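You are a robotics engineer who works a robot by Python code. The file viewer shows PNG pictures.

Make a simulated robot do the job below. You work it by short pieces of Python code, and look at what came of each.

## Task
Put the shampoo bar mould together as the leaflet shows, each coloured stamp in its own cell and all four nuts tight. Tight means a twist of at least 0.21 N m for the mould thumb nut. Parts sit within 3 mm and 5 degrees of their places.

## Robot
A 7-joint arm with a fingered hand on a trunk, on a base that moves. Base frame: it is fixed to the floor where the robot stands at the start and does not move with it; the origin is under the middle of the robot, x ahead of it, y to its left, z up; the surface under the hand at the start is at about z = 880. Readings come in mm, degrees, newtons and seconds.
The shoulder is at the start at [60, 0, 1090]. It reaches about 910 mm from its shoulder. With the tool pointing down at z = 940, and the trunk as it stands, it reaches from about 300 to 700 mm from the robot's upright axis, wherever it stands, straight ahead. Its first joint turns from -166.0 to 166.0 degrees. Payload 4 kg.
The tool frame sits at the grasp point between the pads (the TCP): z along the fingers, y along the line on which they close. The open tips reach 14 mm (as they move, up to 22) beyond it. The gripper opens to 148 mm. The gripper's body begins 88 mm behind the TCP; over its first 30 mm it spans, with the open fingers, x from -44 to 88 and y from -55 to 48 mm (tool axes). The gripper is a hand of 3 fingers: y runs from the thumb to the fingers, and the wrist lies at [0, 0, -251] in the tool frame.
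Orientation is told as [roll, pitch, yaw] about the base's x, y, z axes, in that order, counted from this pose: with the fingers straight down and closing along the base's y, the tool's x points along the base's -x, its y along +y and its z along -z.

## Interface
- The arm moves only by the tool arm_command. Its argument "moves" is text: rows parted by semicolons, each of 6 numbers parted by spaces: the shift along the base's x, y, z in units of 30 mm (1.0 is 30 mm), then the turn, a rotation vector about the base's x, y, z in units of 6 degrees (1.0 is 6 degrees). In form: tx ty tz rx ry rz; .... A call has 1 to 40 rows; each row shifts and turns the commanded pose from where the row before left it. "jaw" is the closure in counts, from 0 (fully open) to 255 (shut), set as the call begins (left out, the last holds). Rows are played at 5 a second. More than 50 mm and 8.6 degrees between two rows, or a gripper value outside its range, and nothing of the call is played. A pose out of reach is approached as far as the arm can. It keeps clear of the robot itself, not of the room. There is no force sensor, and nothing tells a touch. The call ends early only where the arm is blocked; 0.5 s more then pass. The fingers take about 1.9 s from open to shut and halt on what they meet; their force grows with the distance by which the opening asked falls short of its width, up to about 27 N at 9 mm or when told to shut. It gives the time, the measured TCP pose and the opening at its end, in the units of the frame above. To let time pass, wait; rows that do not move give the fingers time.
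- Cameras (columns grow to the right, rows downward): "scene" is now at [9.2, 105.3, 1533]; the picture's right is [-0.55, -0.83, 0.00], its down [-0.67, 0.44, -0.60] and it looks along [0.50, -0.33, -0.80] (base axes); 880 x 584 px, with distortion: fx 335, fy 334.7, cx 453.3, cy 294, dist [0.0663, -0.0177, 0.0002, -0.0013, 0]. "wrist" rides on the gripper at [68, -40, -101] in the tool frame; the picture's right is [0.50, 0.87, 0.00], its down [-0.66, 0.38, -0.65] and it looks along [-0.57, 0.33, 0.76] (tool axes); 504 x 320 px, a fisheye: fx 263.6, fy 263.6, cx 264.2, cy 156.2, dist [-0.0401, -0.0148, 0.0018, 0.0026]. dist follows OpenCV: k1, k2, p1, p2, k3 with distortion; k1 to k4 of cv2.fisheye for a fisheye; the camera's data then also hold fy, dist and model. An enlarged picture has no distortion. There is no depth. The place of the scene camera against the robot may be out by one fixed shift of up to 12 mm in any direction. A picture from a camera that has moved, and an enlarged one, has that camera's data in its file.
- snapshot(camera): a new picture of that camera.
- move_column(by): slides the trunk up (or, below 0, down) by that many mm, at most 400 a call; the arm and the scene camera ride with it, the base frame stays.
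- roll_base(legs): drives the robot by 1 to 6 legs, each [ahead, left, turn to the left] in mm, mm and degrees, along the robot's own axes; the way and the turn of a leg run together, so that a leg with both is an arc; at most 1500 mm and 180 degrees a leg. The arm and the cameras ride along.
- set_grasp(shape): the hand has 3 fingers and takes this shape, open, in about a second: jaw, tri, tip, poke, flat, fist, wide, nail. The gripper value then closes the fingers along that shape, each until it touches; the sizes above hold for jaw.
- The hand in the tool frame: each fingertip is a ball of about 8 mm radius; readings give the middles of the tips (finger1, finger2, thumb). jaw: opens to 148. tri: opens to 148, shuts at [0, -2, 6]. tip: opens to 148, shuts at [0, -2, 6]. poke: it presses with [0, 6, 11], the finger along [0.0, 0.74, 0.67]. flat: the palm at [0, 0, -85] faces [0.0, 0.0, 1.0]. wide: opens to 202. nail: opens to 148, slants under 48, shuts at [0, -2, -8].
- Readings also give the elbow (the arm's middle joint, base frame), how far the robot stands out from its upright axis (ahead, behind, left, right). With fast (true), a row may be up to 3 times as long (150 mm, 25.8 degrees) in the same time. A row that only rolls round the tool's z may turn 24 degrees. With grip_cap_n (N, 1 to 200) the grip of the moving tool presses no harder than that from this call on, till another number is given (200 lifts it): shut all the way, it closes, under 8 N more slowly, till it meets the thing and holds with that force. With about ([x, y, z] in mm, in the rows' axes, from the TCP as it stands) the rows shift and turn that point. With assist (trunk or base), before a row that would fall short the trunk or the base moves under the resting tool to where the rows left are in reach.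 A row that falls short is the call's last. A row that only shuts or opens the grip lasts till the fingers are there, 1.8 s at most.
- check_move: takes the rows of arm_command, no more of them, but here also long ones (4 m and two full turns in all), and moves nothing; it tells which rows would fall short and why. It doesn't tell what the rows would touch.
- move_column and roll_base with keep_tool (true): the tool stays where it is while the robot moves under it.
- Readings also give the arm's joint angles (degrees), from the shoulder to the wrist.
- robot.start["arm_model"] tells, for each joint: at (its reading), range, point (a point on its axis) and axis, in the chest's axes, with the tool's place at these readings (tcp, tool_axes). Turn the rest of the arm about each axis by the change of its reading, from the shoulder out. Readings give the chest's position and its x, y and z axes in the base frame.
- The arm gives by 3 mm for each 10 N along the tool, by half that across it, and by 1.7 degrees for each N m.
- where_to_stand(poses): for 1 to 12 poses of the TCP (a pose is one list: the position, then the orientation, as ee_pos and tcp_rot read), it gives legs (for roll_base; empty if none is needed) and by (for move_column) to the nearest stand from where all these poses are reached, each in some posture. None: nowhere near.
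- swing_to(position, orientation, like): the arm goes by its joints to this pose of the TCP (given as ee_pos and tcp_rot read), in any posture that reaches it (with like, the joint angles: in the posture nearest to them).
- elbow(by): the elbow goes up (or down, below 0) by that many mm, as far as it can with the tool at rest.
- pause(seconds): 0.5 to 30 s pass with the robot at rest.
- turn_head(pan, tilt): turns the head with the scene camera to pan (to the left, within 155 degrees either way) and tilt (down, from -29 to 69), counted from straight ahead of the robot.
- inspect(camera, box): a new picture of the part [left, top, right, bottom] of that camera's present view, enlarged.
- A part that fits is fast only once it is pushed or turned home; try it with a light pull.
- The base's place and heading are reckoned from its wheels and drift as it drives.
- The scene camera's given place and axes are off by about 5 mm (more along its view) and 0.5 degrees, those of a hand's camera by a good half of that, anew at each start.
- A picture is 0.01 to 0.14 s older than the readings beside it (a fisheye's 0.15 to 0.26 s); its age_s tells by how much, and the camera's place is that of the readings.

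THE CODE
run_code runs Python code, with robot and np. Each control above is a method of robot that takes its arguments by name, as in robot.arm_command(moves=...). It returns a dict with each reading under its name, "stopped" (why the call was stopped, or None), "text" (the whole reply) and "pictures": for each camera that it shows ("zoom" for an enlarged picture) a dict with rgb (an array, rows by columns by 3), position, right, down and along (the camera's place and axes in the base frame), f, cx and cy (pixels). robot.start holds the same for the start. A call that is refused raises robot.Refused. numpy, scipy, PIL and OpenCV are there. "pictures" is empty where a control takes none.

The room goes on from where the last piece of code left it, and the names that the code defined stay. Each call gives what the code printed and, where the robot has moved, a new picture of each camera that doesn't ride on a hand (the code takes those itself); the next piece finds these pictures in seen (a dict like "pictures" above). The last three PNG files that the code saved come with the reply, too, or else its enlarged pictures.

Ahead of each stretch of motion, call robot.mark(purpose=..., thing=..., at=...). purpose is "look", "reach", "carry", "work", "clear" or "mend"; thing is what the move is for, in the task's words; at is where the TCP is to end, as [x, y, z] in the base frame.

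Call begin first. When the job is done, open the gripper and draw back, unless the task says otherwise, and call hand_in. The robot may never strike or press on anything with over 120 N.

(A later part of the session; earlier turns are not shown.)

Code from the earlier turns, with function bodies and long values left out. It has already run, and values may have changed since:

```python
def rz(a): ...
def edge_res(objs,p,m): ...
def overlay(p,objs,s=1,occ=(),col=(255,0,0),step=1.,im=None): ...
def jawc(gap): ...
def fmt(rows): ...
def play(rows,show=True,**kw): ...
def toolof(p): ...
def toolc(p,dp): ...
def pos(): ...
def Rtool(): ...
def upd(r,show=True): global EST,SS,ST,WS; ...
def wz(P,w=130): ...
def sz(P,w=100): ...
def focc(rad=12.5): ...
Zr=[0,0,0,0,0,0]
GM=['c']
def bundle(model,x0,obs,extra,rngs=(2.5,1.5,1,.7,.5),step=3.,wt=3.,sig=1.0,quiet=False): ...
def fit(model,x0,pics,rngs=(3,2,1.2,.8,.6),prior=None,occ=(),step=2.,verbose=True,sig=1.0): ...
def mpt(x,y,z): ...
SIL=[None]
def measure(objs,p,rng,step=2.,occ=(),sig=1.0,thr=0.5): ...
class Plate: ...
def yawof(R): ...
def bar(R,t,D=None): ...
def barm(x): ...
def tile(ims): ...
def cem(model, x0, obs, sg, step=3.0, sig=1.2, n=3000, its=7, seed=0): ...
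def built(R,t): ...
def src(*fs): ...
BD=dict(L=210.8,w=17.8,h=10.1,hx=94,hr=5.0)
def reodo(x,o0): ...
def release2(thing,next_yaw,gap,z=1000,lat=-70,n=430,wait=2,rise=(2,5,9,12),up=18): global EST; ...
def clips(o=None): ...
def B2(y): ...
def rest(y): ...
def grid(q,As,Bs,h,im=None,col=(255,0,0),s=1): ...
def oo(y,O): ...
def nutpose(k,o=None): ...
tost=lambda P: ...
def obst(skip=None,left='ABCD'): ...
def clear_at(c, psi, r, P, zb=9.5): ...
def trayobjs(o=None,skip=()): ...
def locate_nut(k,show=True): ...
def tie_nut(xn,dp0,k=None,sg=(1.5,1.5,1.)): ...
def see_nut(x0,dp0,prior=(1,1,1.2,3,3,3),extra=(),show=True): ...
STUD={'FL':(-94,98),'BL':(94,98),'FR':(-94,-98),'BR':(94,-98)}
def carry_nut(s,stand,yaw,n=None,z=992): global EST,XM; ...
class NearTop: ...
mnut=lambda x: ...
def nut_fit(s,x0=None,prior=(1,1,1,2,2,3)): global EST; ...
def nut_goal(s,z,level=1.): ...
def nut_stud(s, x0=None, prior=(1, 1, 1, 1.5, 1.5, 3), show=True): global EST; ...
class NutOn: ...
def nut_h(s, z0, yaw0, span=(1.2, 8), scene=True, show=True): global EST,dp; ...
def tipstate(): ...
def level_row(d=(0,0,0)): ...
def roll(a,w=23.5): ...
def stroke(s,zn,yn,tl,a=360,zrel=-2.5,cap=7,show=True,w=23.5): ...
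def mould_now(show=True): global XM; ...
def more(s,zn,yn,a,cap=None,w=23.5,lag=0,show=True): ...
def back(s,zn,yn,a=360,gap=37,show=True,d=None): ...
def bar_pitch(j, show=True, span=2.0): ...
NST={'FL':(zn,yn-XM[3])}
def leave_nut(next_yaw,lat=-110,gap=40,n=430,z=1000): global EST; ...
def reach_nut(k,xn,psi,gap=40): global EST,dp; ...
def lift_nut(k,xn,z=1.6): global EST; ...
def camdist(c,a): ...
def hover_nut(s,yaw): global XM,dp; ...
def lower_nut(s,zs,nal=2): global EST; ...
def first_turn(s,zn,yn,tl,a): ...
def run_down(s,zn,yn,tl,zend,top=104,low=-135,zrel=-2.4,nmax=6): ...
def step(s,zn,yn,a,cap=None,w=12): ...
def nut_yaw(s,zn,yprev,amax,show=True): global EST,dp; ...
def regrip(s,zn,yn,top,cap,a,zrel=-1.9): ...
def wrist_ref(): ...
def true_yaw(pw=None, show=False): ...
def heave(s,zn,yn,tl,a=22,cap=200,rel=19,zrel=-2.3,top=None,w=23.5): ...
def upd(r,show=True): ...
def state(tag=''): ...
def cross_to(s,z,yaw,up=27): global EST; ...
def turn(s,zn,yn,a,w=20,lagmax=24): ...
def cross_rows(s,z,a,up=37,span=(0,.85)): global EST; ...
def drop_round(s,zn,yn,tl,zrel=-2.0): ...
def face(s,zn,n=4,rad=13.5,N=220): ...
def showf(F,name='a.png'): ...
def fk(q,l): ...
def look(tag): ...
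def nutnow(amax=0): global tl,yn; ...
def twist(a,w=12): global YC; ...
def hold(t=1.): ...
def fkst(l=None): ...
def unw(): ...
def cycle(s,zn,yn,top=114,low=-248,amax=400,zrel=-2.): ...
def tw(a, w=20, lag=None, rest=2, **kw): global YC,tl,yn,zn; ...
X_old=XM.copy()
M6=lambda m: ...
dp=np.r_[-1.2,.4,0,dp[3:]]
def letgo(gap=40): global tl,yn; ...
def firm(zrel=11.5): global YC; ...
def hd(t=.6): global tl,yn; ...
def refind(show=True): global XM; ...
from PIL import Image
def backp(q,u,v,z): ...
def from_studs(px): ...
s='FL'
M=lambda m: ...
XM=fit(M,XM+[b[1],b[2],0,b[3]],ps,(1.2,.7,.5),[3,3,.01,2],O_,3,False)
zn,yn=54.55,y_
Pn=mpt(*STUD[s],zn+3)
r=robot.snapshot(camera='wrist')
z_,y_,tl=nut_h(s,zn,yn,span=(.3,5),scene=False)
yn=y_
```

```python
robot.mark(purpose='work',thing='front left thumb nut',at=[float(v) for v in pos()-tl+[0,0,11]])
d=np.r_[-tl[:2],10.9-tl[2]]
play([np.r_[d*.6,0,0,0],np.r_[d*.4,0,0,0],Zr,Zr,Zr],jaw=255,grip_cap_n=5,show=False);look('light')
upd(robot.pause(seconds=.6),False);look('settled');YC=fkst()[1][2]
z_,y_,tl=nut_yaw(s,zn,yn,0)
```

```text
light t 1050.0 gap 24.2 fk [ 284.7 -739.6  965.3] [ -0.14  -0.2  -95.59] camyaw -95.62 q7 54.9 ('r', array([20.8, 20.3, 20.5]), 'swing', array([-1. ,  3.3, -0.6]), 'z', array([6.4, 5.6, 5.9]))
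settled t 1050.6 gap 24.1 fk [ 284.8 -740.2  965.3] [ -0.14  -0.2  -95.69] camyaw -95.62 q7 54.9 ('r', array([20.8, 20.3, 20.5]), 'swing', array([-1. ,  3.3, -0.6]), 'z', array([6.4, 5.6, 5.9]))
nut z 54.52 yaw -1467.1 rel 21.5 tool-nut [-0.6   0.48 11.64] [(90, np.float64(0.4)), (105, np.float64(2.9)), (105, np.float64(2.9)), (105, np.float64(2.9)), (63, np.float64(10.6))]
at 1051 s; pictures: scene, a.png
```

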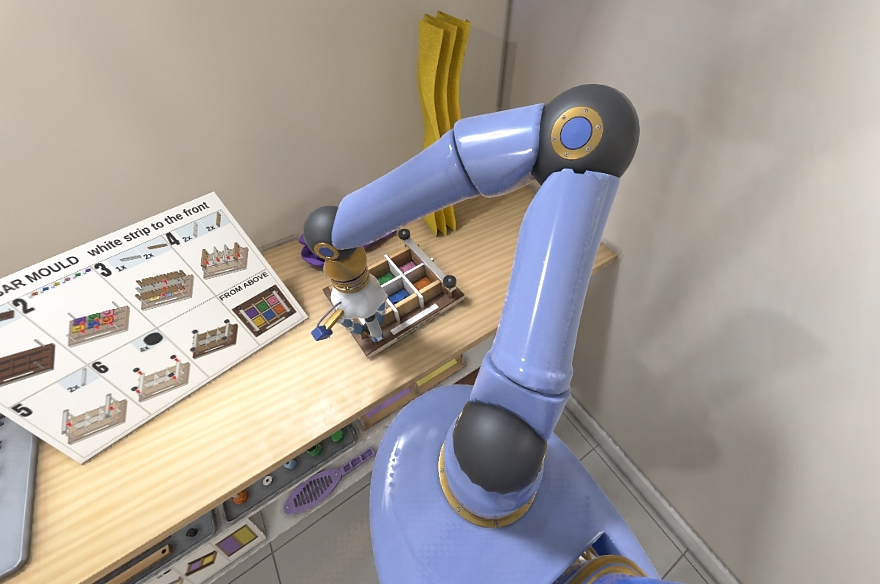

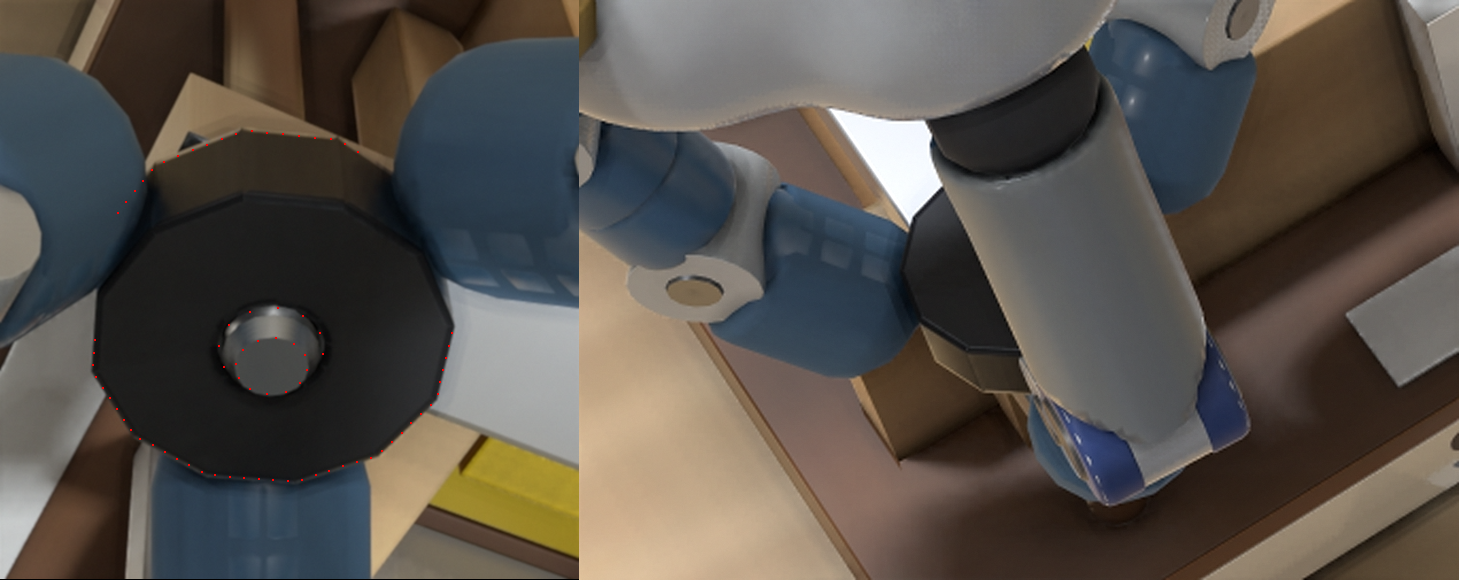

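```python
yn=y_
play([Zr,Zr],jaw=255,grip_cap_n=12,show=False);look('firm')
if tipstate()[1].mean()>18.3: tw(13,1.5,lag=6)
```

```text
firm t 1051.2 gap 23.5 fk [ 284.7 -739.6  965.2] [ -0.14  -0.21 -95.59] camyaw -95.64 q7 54.9 ('r', array([20.8, 19.5, 20.5]), 'swing', array([-1. ,  0.1, -0.6]), 'z', array([6.4, 6. , 5.9]))
turned t 1053.9 gap 23.6 fk [ 284.5 -740.4  965. ] [  -0.39   -0.09 -108.43] camyaw -108.38 q7 64.4 ('r', array([21. , 20.2, 18.6]), 'swing', array([-9.1, -6.5, -2.2]), 'z', array([5.9, 5.2, 5.7]))
nut z 54.45 yaw -1467.0 rel 8.6 tool-nut [-0.66 -0.08 11.08] [(107, np.float64(2.4)), (110, np.float64(3.0)), (109, np.float64(3.0)), (109, np.float64(3.0)), (109, np.float64(3.1))]
   >> nut -0.0 of 13 to -1467.0; z by pitch 54.55; wrist lag 0.27 None
at 1054 s; pictures: scene, a.png
```

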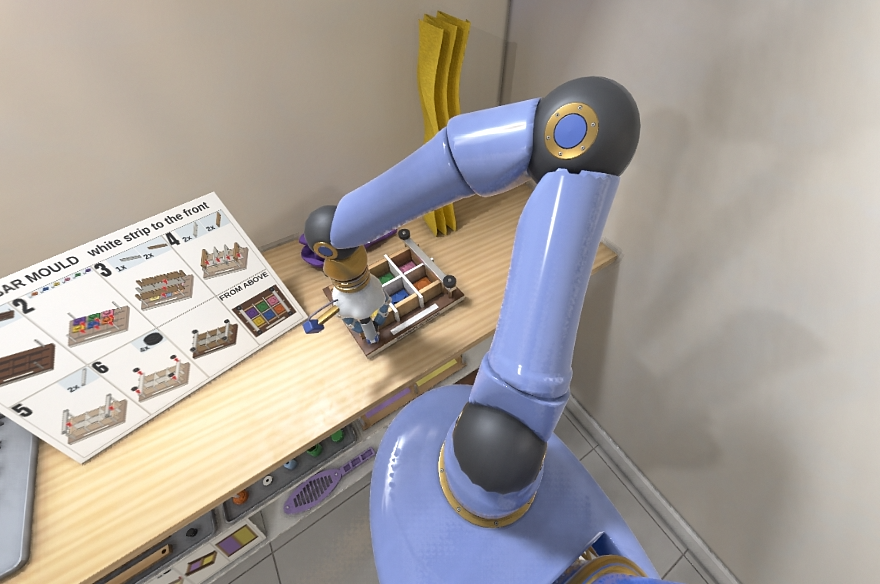

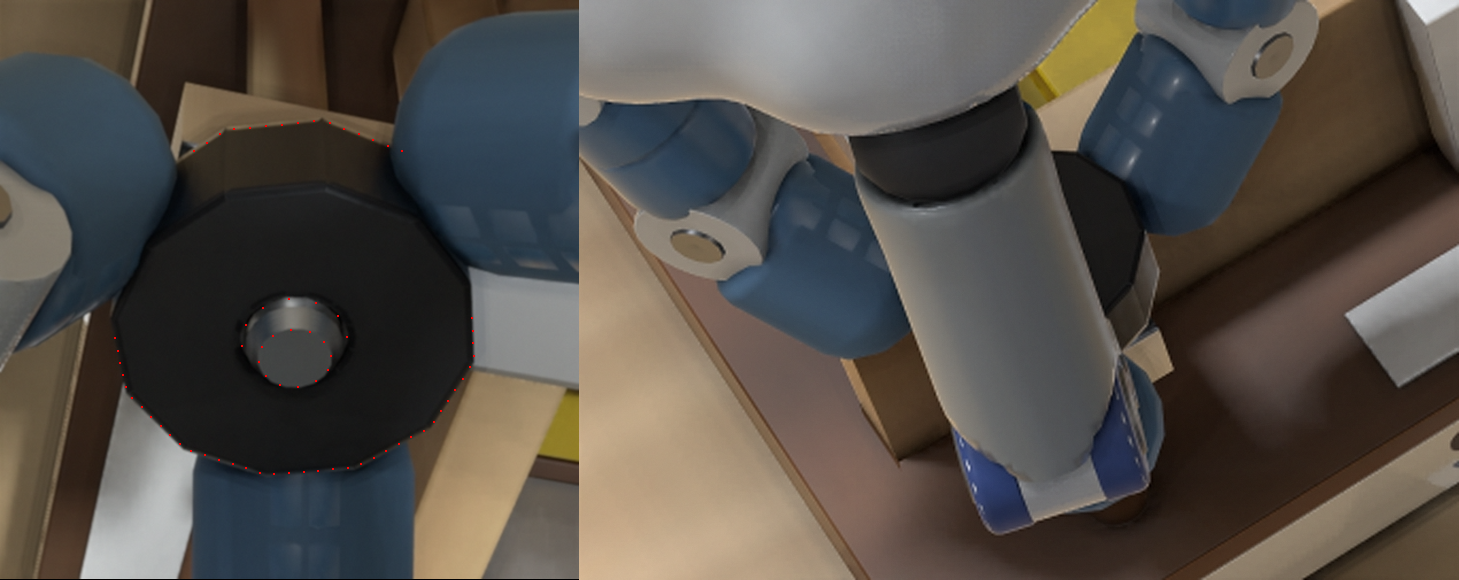

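```python
tw(4,.7,lag=2,rest=2,jaw=255,grip_cap_n=14);hd(.7)
```

```text
turned t 1056.2 gap 23.5 fk [ 285.3 -741.1  965.6] [  -0.     -0.09 -112.06] camyaw -111.91 q7 67.1 ('r', array([21. , 18.8, 18.6]), 'swing', array([-4.7, -5. , -2.2]), 'z', array([5.7, 5.1, 5.7]))
nut z 54.43 yaw -1467.5 rel 5.6 tool-nut [-0.47 -0.38 11.46] [(73, np.float64(26.7)), (110, np.float64(2.5)), (110, np.float64(2.5)), (110, np.float64(2.5)), (106, np.float64(3.3))]
   >> nut 0.5 of 4 to -1467.5; z by pitch 54.55; wrist lag 0.63 None
held t 1056.9 gap 23.5 fk [ 285.4 -740.3  965.7] [  -0.03    0.02 -111.88] camyaw -111.86 q7 67.0 ('r', array([19.6, 18.8, 20.3]), 'swing', array([-4. , -5. ,  0.6]), 'z', array([6.7, 5.1, 6.8]))
nut z 54.45 yaw -1467.6 rel 5.7 tool-nut [-0.39 -0.33 11.48] [(83, np.float64(28.6)), (108, np.float64(2.4)), (108, np.float64(2.4)), (108, np.float64(2.4)), (105, np.float64(3.2))]
   >> nut 0.0 to -1467.6; wrist lag 0.82
at 1057 s; pictures: scene, a.png
```

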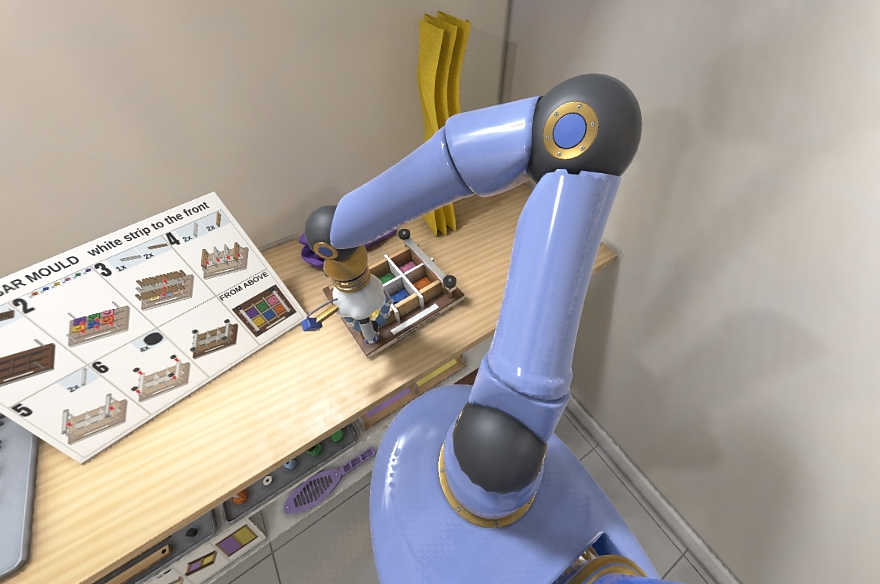

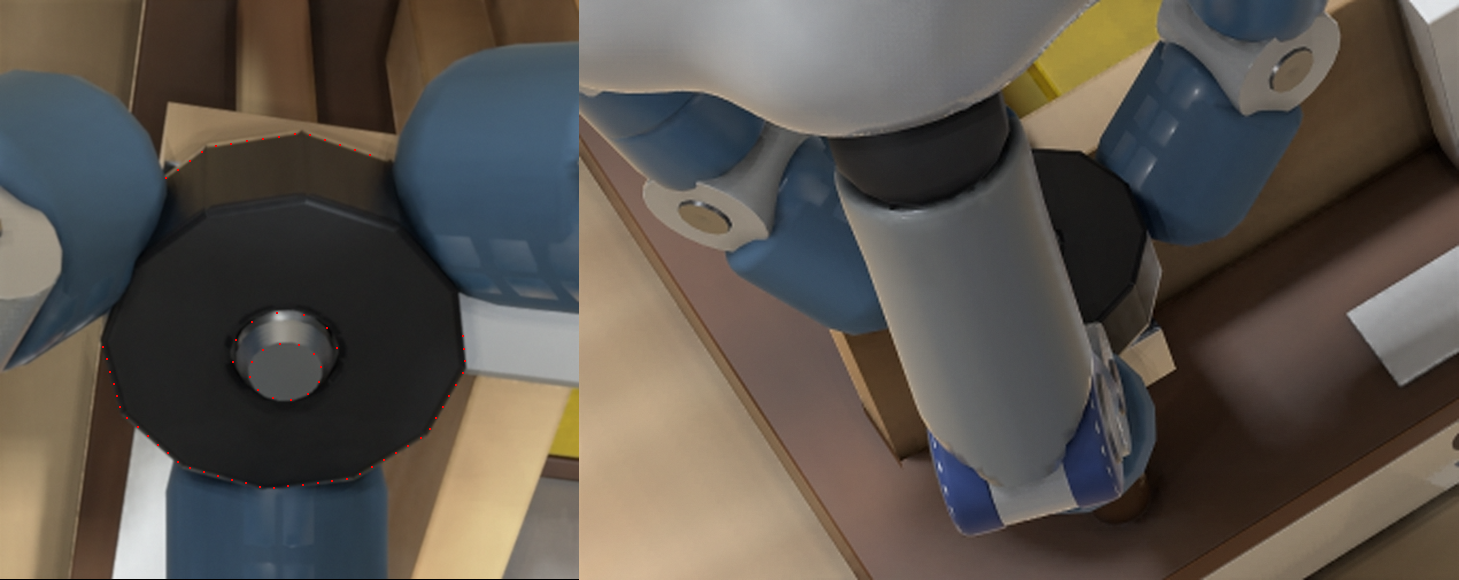

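```python
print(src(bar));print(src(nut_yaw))
ps=[sz(mpt(0,-55,0),125)];O_=focc(30)+[Plate()];GM[0]='h';SIL[0]=None
X4=fit(M,XM,ps,(1.5,1,.6,.5),[3,3,.01,2],O_,3,False);print(X4-XM);XM=X4
def scene_nut(k,z0=54.4):
    P=mpt(*STUD[k],z0);p_=sz(P+[0,0,3],34);y0=NST[k][1]+XM[3];Mn=lambda y:[NutOn(np.r_[P[:2]+y[2:4],P[2]+y[0],0,0,y[1]],66.5-z0-y[0])]
    GM[0]='h';SIL[0]=None;Y0=np.r_[0,y0,0,0];obs=[((lambda y:p_),[])]
    y=cem(Mn,Y0,obs,[.4,10,1,1],step=1.,n=2500);y,sd=bundle(Mn,y,obs,lambda y:(y-Y0)/np.array([1,30,1.5,1.5]),(.7,.5,.35),.7)
    print(k,'z %.2f yaw change %.1f'%(z0+y[0],(y[1]-y0+15)%30-15),'shift',y[2:].round(2),sd.round(2));return overlay(p_,Mn(y),1,[],step=1.2)
tile([scene_nut('FR'),scene_nut('BR')]).save('b.png')
```

```text
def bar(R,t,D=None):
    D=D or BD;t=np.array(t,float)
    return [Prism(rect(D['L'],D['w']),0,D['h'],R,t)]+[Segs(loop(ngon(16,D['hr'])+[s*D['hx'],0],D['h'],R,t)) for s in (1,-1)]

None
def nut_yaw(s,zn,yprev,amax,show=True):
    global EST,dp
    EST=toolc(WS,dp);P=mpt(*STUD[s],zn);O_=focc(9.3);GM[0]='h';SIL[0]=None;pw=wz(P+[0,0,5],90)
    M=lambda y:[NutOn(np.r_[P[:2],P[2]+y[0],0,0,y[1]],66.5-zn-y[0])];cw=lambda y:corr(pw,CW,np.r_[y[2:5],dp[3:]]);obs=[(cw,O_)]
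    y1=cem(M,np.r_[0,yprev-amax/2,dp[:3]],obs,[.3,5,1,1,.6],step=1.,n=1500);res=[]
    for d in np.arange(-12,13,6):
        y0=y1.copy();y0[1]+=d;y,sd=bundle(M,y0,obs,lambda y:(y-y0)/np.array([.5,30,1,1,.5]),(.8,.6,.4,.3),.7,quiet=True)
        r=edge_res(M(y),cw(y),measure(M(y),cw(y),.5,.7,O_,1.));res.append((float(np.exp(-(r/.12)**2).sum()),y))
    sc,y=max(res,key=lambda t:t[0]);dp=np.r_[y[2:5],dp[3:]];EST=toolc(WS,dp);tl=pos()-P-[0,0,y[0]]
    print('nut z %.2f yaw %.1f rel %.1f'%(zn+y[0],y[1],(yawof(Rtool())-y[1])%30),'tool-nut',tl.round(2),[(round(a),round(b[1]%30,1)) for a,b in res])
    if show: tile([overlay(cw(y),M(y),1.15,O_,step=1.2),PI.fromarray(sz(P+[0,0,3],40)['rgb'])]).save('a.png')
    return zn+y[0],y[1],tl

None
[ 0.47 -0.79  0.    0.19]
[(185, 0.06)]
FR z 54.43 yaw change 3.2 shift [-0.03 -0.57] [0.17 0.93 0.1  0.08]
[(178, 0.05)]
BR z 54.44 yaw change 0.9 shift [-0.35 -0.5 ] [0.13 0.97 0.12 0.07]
at 1057 s; pictures: b.png
```

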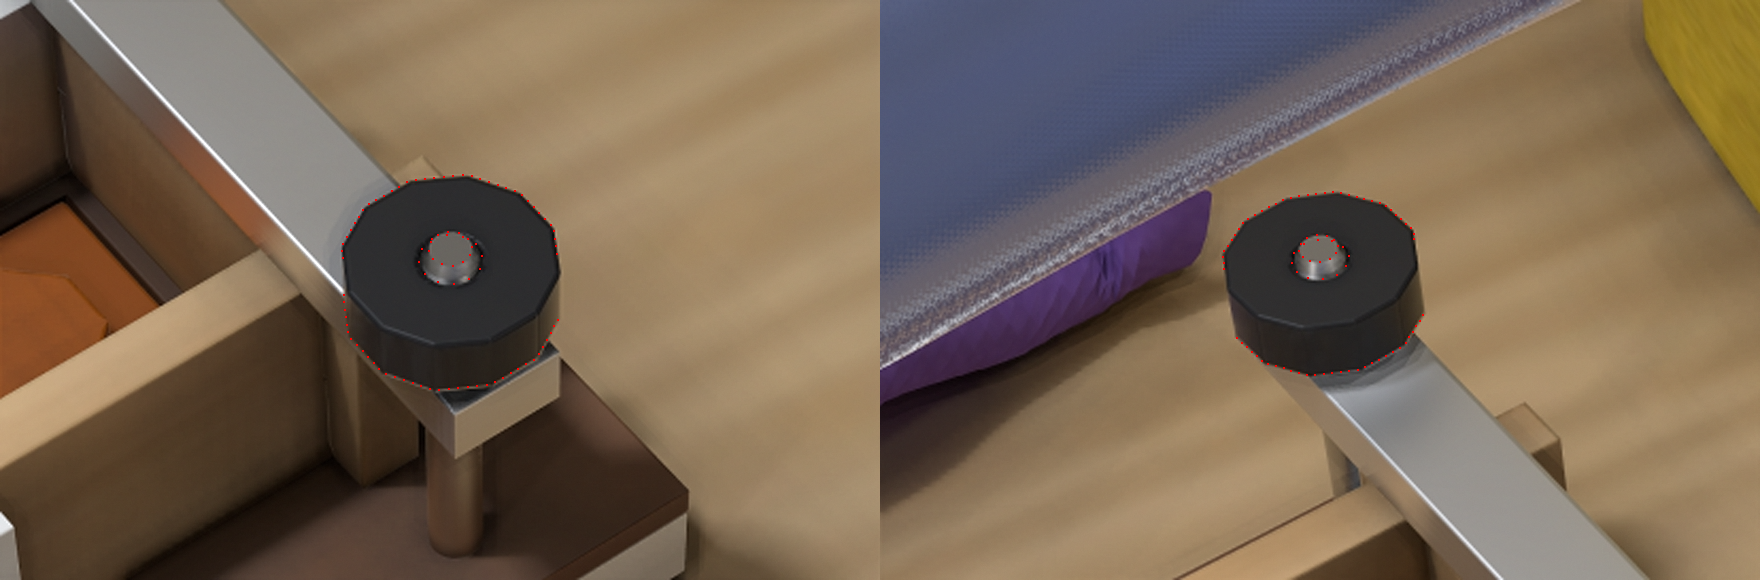

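```python
print(BD)
def twb(a,w,rest=2):
    global YC,yn,tl
    YC+=a;play(roll(a,w)+[Zr]*rest,show=False);look('eased back')
    z_,y_,tl=nut_yaw(s,zn,yn+2,0);y1=yn+3+(y_-yn-3+15)%30-15
    print('   >> nut back %.1f of %.0f to %.1f; wrist lag %.2f'%(y1-yn,a,y1,(fkst()[1][2]-YC+180)%360-180));yn=y1
twb(17,2.5)
```

```text
{'L': 210.8, 'w': 17.8, 'h': 10.1, 'hx': 94, 'hr': 5.0}
eased back t 1059.4 gap 19.8 fk [ 282.8 -740.3  967.4] [ -0.3    0.15 -95.72] camyaw -95.81 q7 54.3 ('r', array([19.1, 14.6, 15.7]), 'swing', array([30.5, 25.3,  0. ]), 'z', array([4.9, 3.4, 4. ]))
nut z 54.72 yaw -1461.0 rel 15.2 tool-nut [-2.57 -1.13 13.43] [(52, np.float64(19.7)), (51, np.float64(1.5)), (70, np.float64(9.0)), (70, np.float64(9.0)), (61, np.float64(11.7))]
   >> nut back 6.6 of 17 to -1461.0; wrist lag -0.03
at 1059 s; pictures: scene, a.png
```

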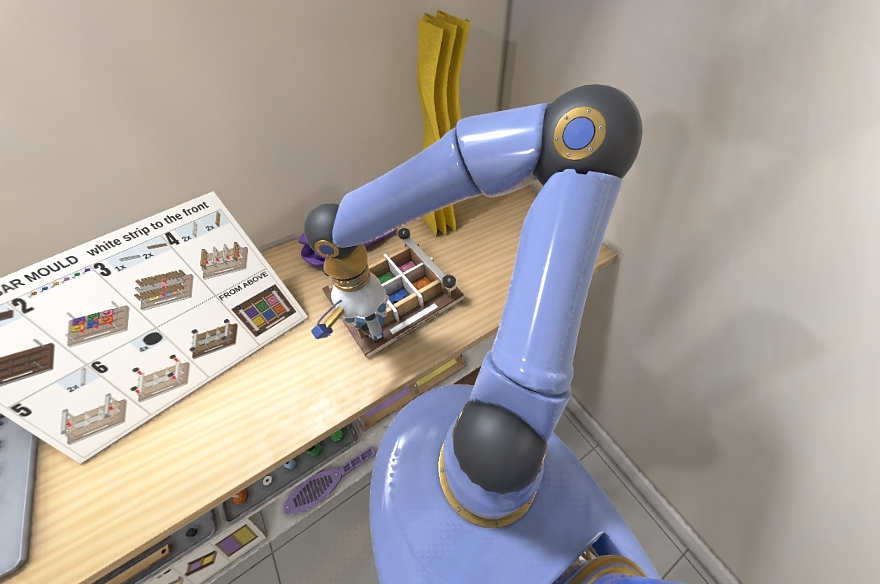

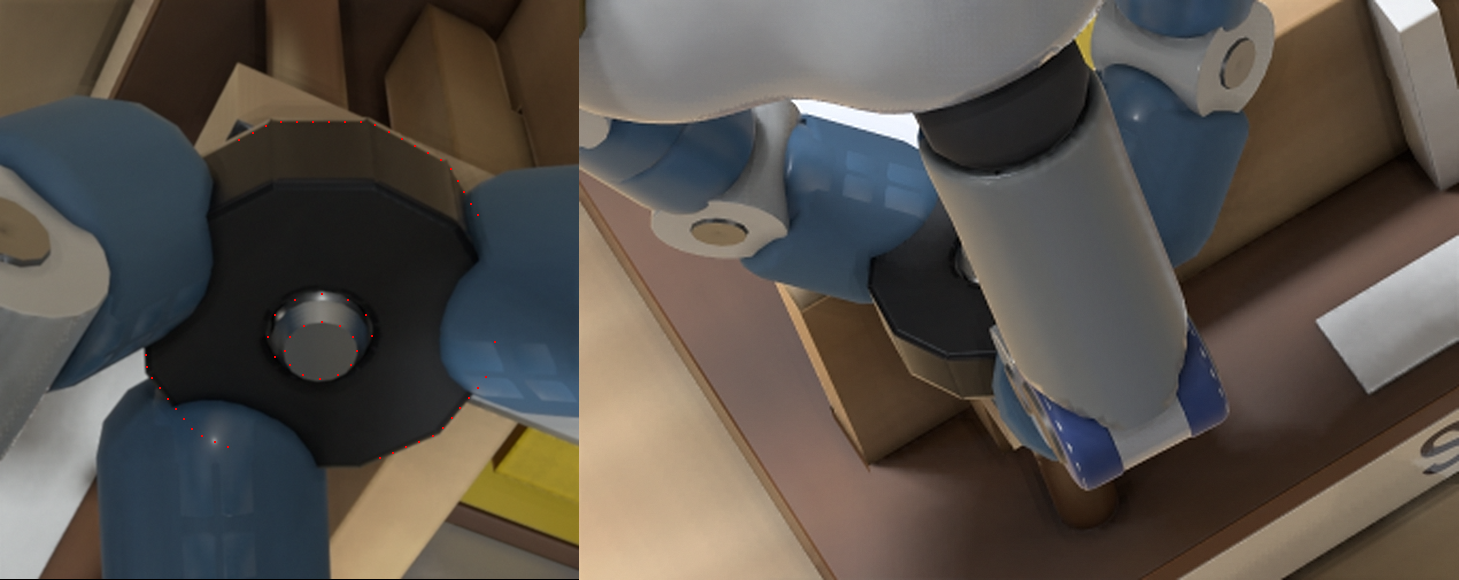

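```python
robot.mark(purpose='mend',thing='front left thumb nut',at=[float(v) for v in pos()])
play([Zr,Zr],jaw=jawc(41),show=False);look('open')
def refit(rng=4):
    global XM
    X1=XM.copy();ps=[sz(mpt(0,-45,0),135)];O_=focc(30)+[Plate()];GM[0]='h';SIL[0]=None;M=lambda m:built(rz(m[3]),m[:3]);best=[]
    for dx in np.arange(-rng,rng+.1,1.3):
      for dy in np.arange(-rng,rng+.1,1.3):
        for a in np.arange(-1.4,1.5,.7):
            m=X1+[dx,dy,0,a];r=np.concatenate([edge_res(M(m),p_,measure(M(m),p_,.9,9,O_,1.)) for p_ in ps]);best.append((np.exp(-(r/.45)**2).sum(),dx,dy,a))
    out=[]
    for b in sorted(best)[-4:]:
        m=fit(M,X1+[b[1],b[2],0,b[3]],ps,(1.2,.7,.5),[3,3,.01,2],O_,3,False);r=np.concatenate([edge_res(M(m),p_,measure(M(m),p_,.6,3,O_,1.)) for p_ in ps]);out.append((np.exp(-(r/.3)**2).sum(),tuple(m)))
    XM=np.array(max(out)[1]);print('mould',XM,'moved',XM-X1,'from start',XM-X_old)
    overlay(sz(mpt(0,0,30),170),M(XM),1,focc(14)+[Plate()],step=2.5).save('b.png')
refit()
z_,y_,tl=nut_h(s,zn,-1461,span=(.4,10),scene=False)
```

```text
open t 1060.6 gap 40.8 fk [ 283.4 -740.4  965.8] [ -0.16  -0.   -95.72] camyaw -95.73 q7 54.5 ('r', array([29.2, 28.9, 27.2]), 'swing', array([1.8, 0.8, 0.4]), 'z', array([6. , 5. , 6.6]))
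mould [ 376.91 -838.75  899.7    -1.98] moved [ 1.69  0.03  0.   -0.53] from start [ 12.88 -18.86   0.01   3.4 ]
[(172, 0.05)]
nut z 54.70 (sd 0.17) yaw -1459.4  tool-nut [-3.59 -1.65 11.01] tool yaw -95.72 rel 13.6 hand [-1.17  0.59  1.  ] shift [-0.09 -0.03]
at 1061 s; pictures: scene, b.png, a.png
```

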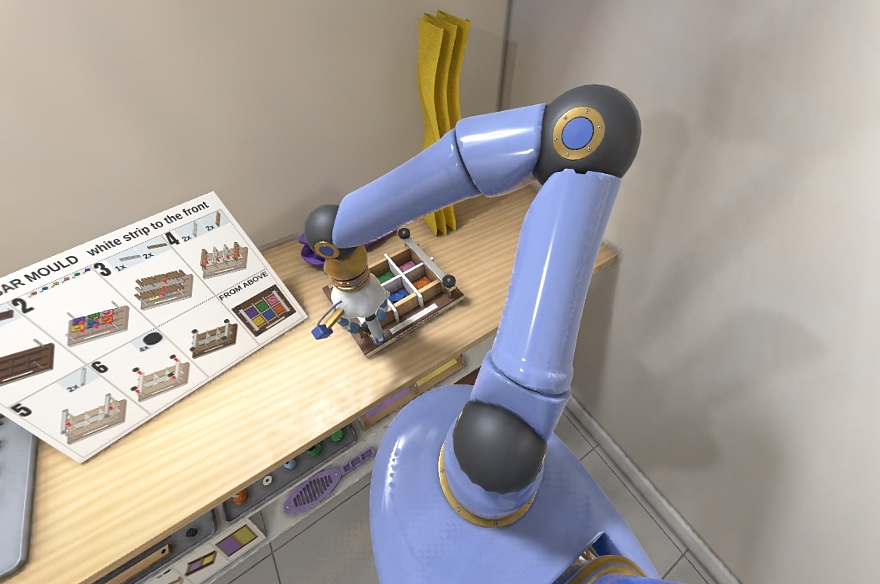

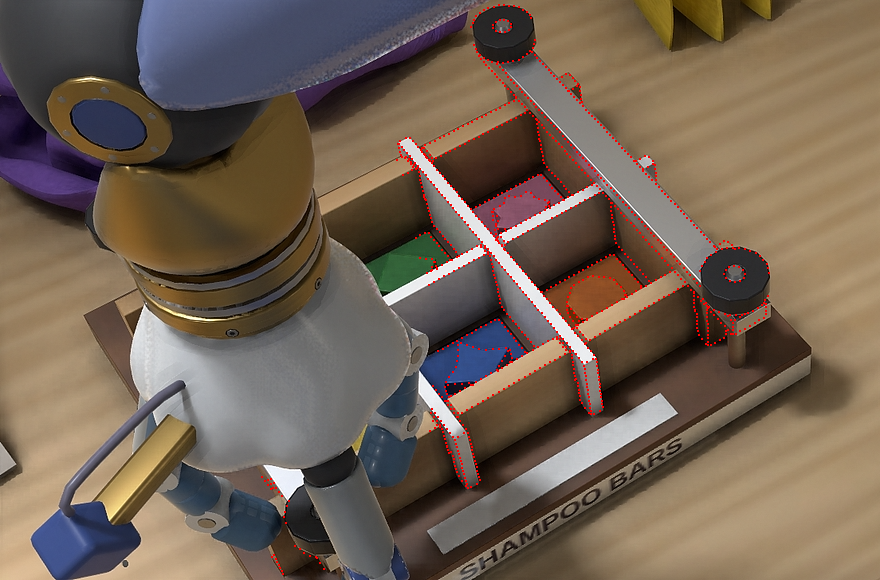

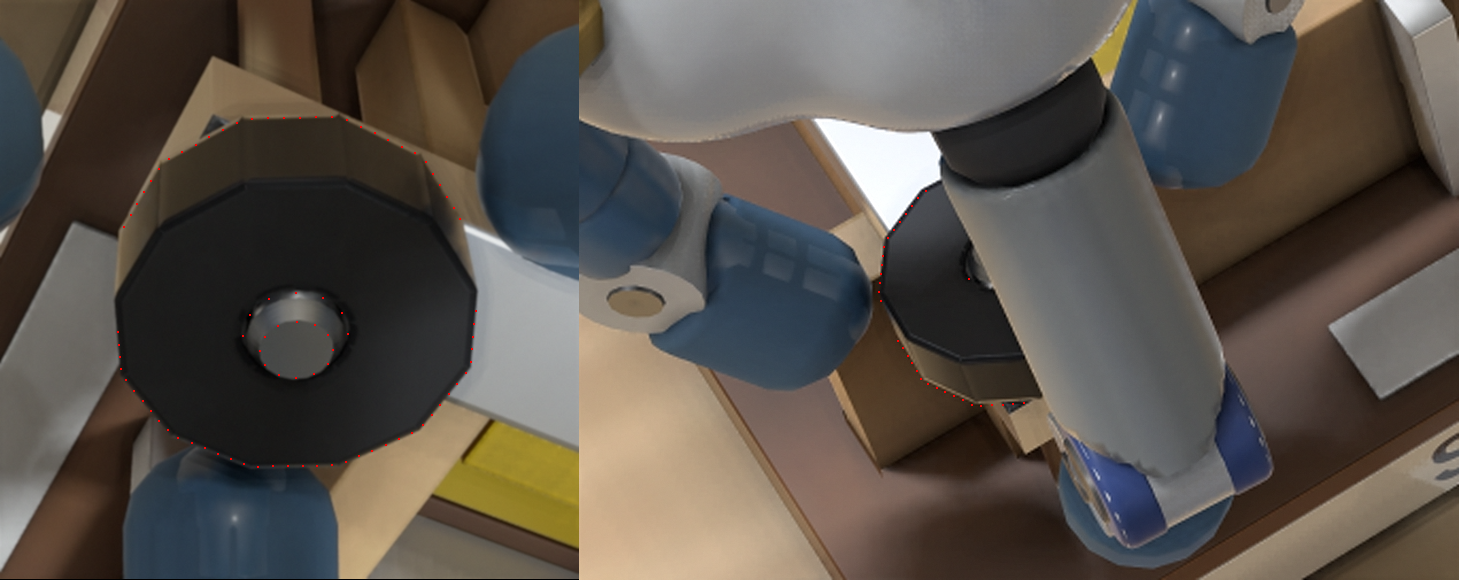

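```python
yn=y_;zn=54.55
robot.mark(purpose='work',thing='front left thumb nut',at=[float(v) for v in pos()-tl+[0,0,11]])
d=np.r_[-tl[:2],11.0-tl[2]];a=yn+22+30*np.round((-88-yn-22)/30)-yawof(Rtool())
play([np.r_[d*.5,0,0,a*.5],np.r_[d*.5,0,0,a*.5],Zr,Zr],show=False);look('centred')
z_,y_,tl=nut_h(s,zn,yn,span=(.3,3),scene=False);yn=y_
d=np.r_[-tl[:2],11.0-tl[2]]*(1 if np.abs(tl-[0,0,11]).max()>.9 else 0)
play([np.r_[d*.6,0,0,0],np.r_[d*.4,0,0,0],Zr,Zr,Zr,Zr,Zr],jaw=255,grip_cap_n=5,show=False);look('light');YC=fkst()[1][2]
z_,y_,tl=nut_yaw(s,zn,yn,0)
```

```text
centred t 1061.5 gap 41.1 fk [ 286.6 -738.8  965.1] [ -0.3  -0.  -87. ] camyaw -87.05 q7 47.5 ('r', array([29.2, 28.9, 27.2]), 'swing', array([1.8, 0.8, 0.4]), 'z', array([6. , 5. , 6.6]))
[(174, 0.06)]
nut z 54.79 (sd 0.18) yaw -1459.2  tool-nut [-0.56  0.1  11.31] tool yaw -87.05 rel 22.1 hand [-1.84  0.58 -0.13] shift [0.04 0.  ]
light t 1063.9 gap 24.4 fk [ 286.1 -738.5  965.3] [ -0.27   0.04 -87.11] camyaw -87.16 q7 47.6 ('r', array([20.8, 20.1, 19.7]), 'swing', array([-1. ,  1.5, -1.5]), 'z', array([6.1, 5.8, 6.1]))
nut z 54.44 yaw -1459.1 rel 22.0 tool-nut [-0.4   0.11 11.53] [(101, np.float64(9.2)), (114, np.float64(10.9)), (114, np.float64(10.9)), (114, np.float64(10.9)), (91, np.float64(13.8))]
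at 1064 s; pictures: scene, a.png
```

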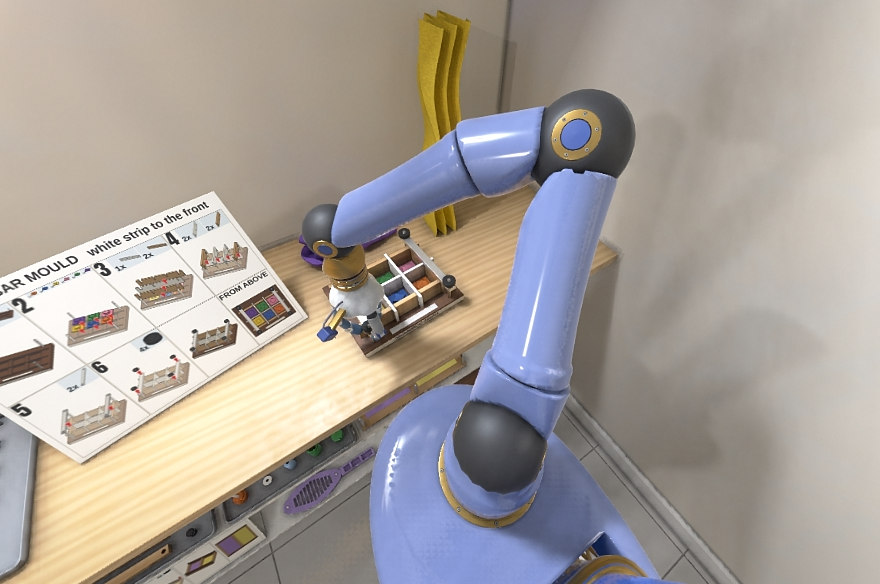

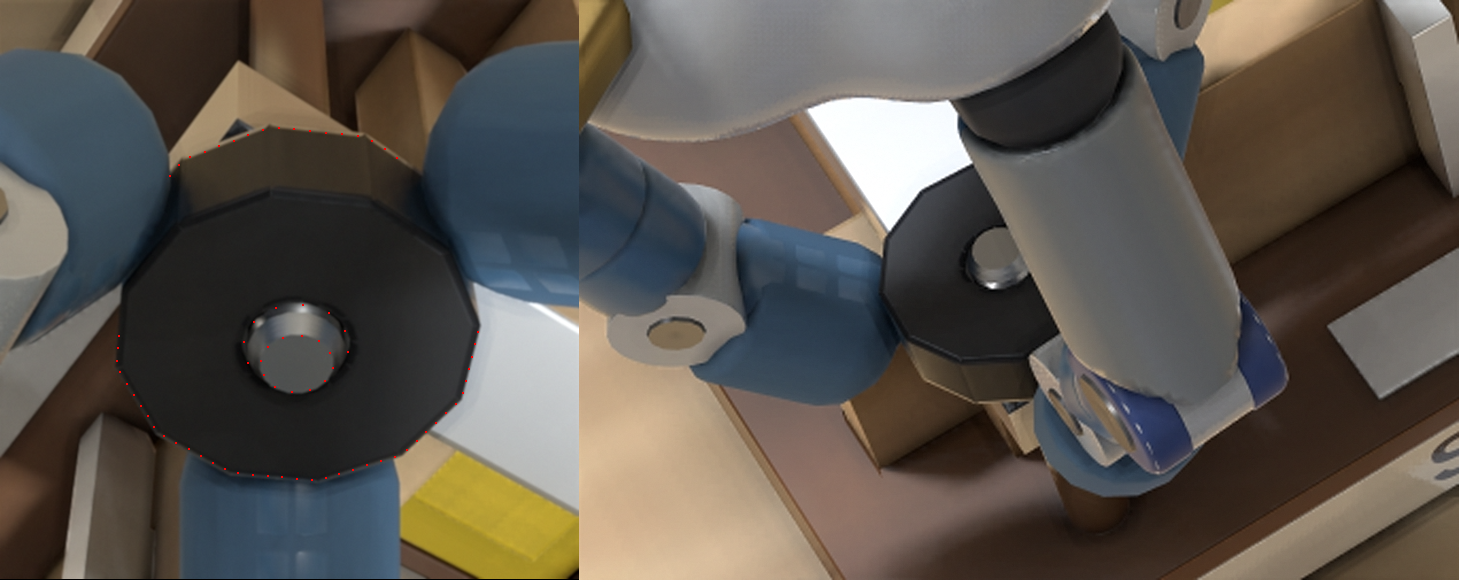

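```python
yn=y_
play([Zr,Zr],jaw=255,grip_cap_n=13,show=False);look('firm')
if tipstate()[1].mean()>18.3: tw(17,1.4,lag=8,rest=3)
```

```text
firm t 1064.4 gap 24.7 fk [ 286.  -739.   964.9] [ -0.33   0.02 -87.29] camyaw -87.19 q7 47.7 ('r', array([21.4, 20.1, 19.7]), 'swing', array([-1.5, -0.5, -1.5]), 'z', array([5.3, 7. , 6.1]))
turned t 1067.9 gap 24.3 fk [ 287.3 -739.8  964.5] [  -0.24    0.06 -103.86] camyaw -103.83 q7 61.2 ('r', array([20.8, 19.9, 19.7]), 'swing', array([-7.1, -4.2, -1.5]), 'z', array([5.6, 5.3, 6.1]))
nut z 54.41 yaw -1459.9 rel 6.0 tool-nut [ 0.02 -0.23 10.77] [(83, np.float64(13.4)), (105, np.float64(10.1)), (105, np.float64(10.2)), (105, np.float64(10.2)), (105, np.float64(10.2))]
   >> nut 0.7 of 17 to -1459.9; z by pitch 54.55; wrist lag 0.25 None
at 1068 s; pictures: scene, a.png
```

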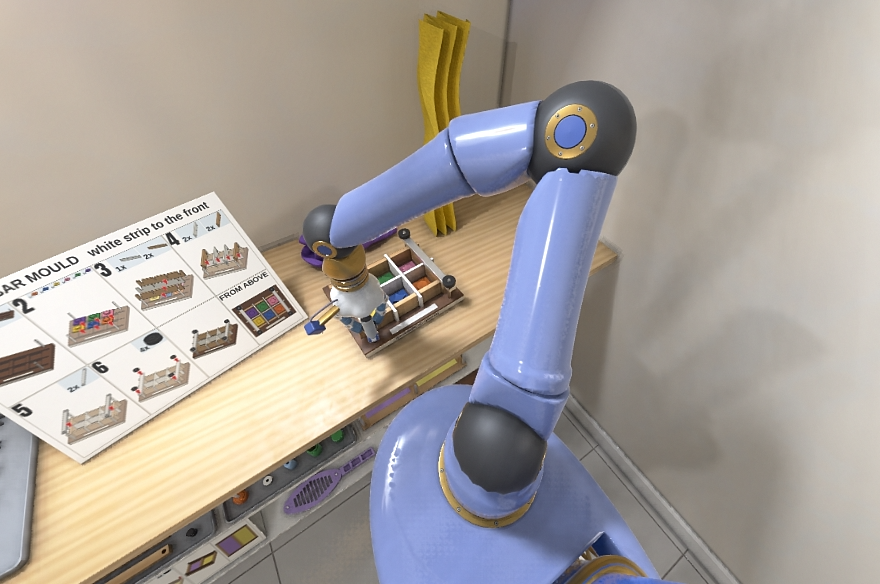

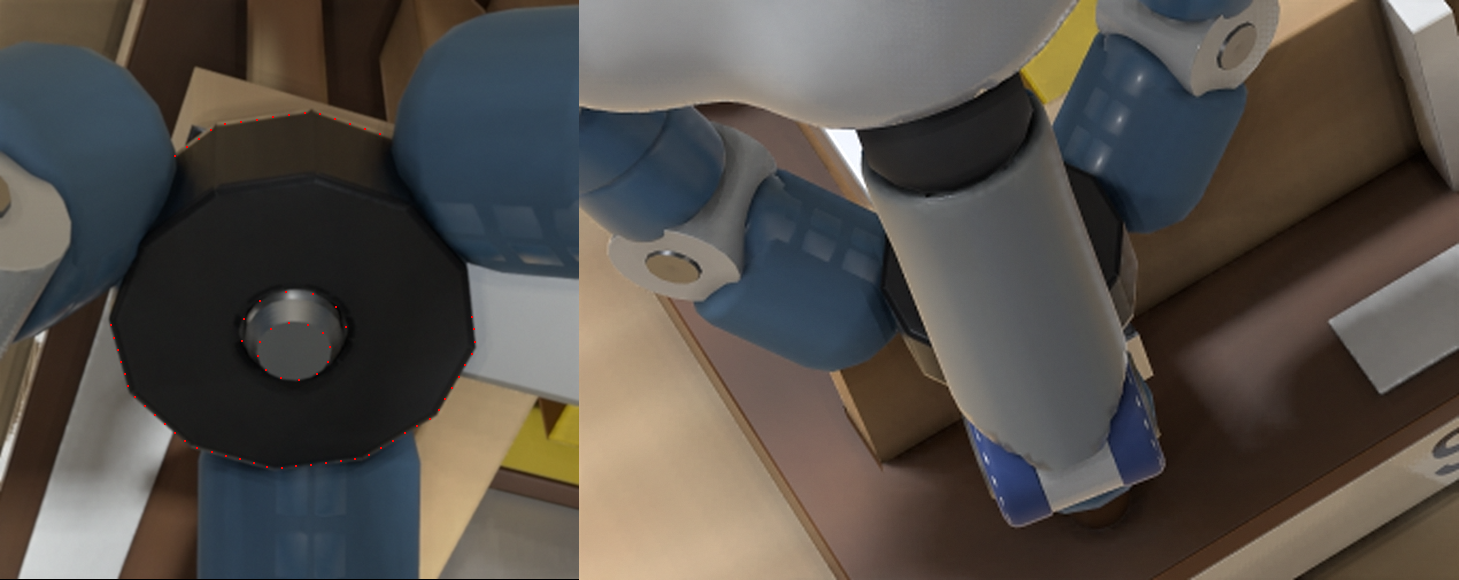

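```python
tw(6,.7,lag=2,rest=3)
```

```text
turned t 1070.6 gap 24.8 fk [ 287.2 -738.5  964.6] [  -0.57   -0.07 -109.49] camyaw -109.45 q7 65.5 ('r', array([19.4, 20. , 19.7]), 'swing', array([-2.4, -3. , -1.5]), 'z', array([5.2, 5.8, 6.1]))
nut z 54.45 yaw -1460.3 rel 0.8 tool-nut [ 0.33  0.9  11.44] [(64, np.float64(28.6)), (107, np.float64(9.7)), (107, np.float64(9.7)), (106, np.float64(9.7)), (107, np.float64(9.7))]
   >> nut 0.4 of 6 to -1460.3; z by pitch 54.55; wrist lag 0.62 None
at 1071 s; pictures: scene, a.png
```

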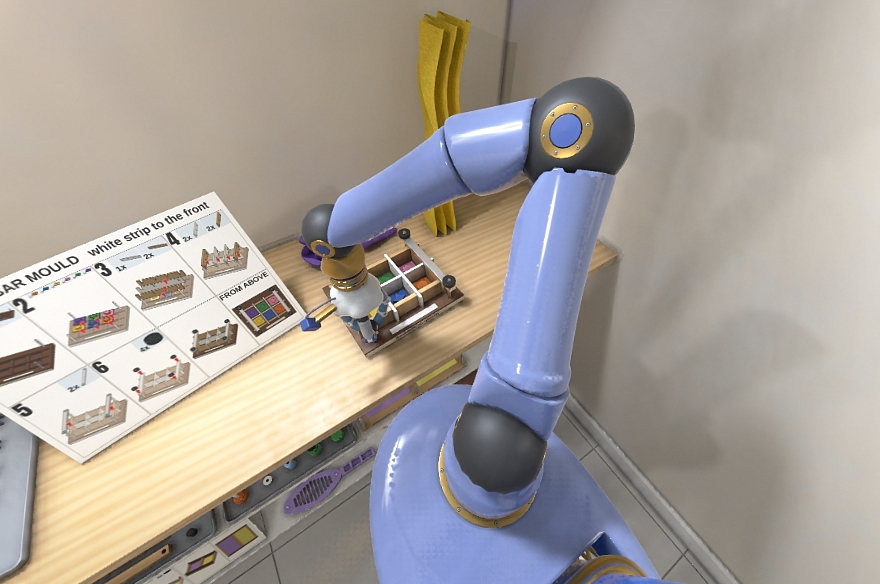

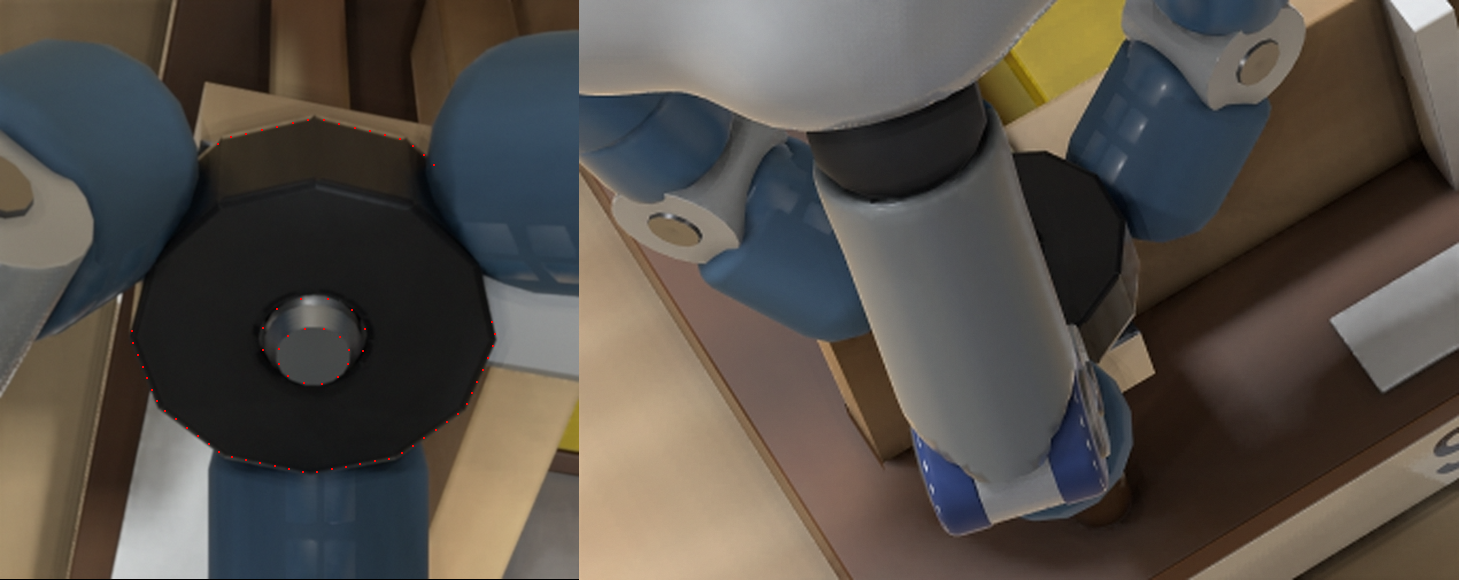

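```python
hd(.6)
a_=fkst()[1][2];b_=yawof(toolof(WS)[0]);play([Zr,Zr],jaw=jawc(41),show=False);look('open')
print('sprang',a_-fkst()[1][2],b_-yawof(toolof(WS)[0]))
z_,y_,tl=nut_h(s,zn,yn,span=(.3,3),scene=False)
```

```text
held t 1071.2 gap 24.8 fk [ 287.2 -738.5  964.6] [  -0.57   -0.07 -109.49] camyaw -109.46 q7 65.5 ('r', array([19.4, 20. , 19.7]), 'swing', array([-2.4, -3. , -1.5]), 'z', array([5.2, 5.8, 6.1]))
nut z 54.46 yaw -1460.3 rel 0.8 tool-nut [ 0.36  0.92 11.43] [(72, np.float64(4.5)), (108, np.float64(9.7)), (108, np.float64(9.7)), (108, np.float64(9.7)), (89, np.float64(12.0))]
   >> nut -0.0 to -1460.3; wrist lag 0.62
open t 1072.6 gap 42.3 fk [ 288.2 -739.6  965.7] [  -0.41   -0.07 -110.03] camyaw -110.12 q7 65.8 ('r', array([27.6, 27.4, 28.4]), 'swing', array([0.5, 0.5, 0.6]), 'z', array([4.4, 5.3, 5.8]))
sprang 0.5314840485371235 0.658226123811076
[(184, 0.06)]
nut z 54.67 (sd 0.17) yaw -1459.4  tool-nut [ 1.01 -0.27 11.64] tool yaw -110.12 rel 29.3 hand [-0.5   0.64  0.76] shift [-0.11  0.04]
at 1073 s; pictures: scene, a.png
```

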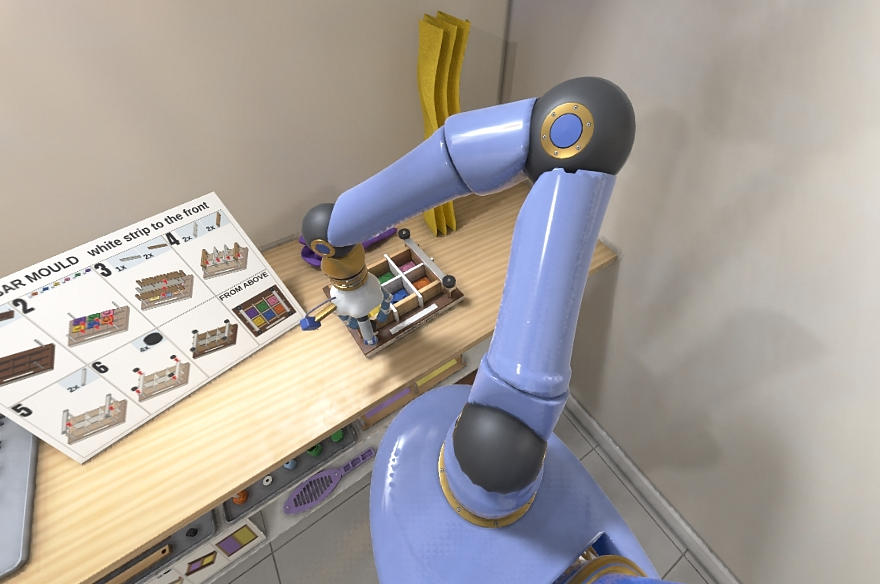

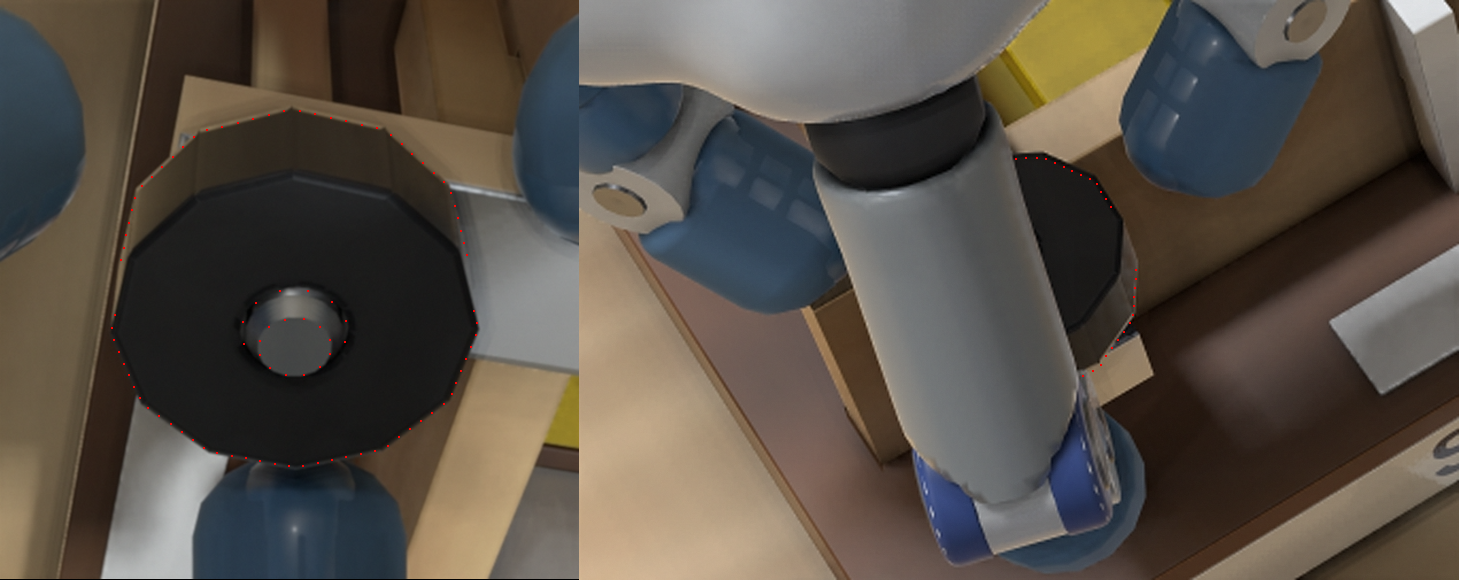

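```python
NST['FL']=(54.55,y_-XM[3])
s='FR';zn=54.4;yn=NST[s][1]+2.3+XM[3]
y_goal=yn+22+30*np.round((-88-yn-22)/30);a=y_goal-yawof(Rtool());print(y_goal,a)
rows=cross_rows(s,zn+10,a,up=28,span=(.1,.8))
c=robot.check_move(moves=fmt(rows))['text'];print(c[:300])
if c.startswith('every row is in reach'):
    robot.mark(purpose='reach',thing='front right thumb nut',at=[float(v) for v in mpt(*STUD[s],zn+11)])
    play(list(rows)+[Zr,Zr],show=False);look('over');z_,y_,tl=nut_h(s,zn,yn,span=(.4,6))
```

```text
-86.2773720039363 23.840681246124433
15 rows; camera to leaflet 255
every row is in reach
fingertips at the last pose, as now bent (base frame): [[293.0, -910.0, 973.0], [296.0, -958.0, 972.0], [251.0, -937.0, 972.0]]
over t 1076.1 gap 42.3 fk [ 279.9 -934.9  979.2] [ -0.12   0.17 -86.61] camyaw -86.64 q7 18.4 ('r', array([27.6, 27.4, 28.4]), 'swing', array([0.5, 0.5, 0.6]), 'z', array([4.4, 5.3, 5.8]))
[(175, 0.02), (173, 0.07)]
nut z 54.68 (sd 0.12) yaw -1456.2  tool-nut [-1.33 -0.4  25.21] tool yaw -86.64 rel 19.6 hand [-0.57 -0.08  0.71] shift [ 0.01 -0.24]
at 1076 s; pictures: scene, a.png
```

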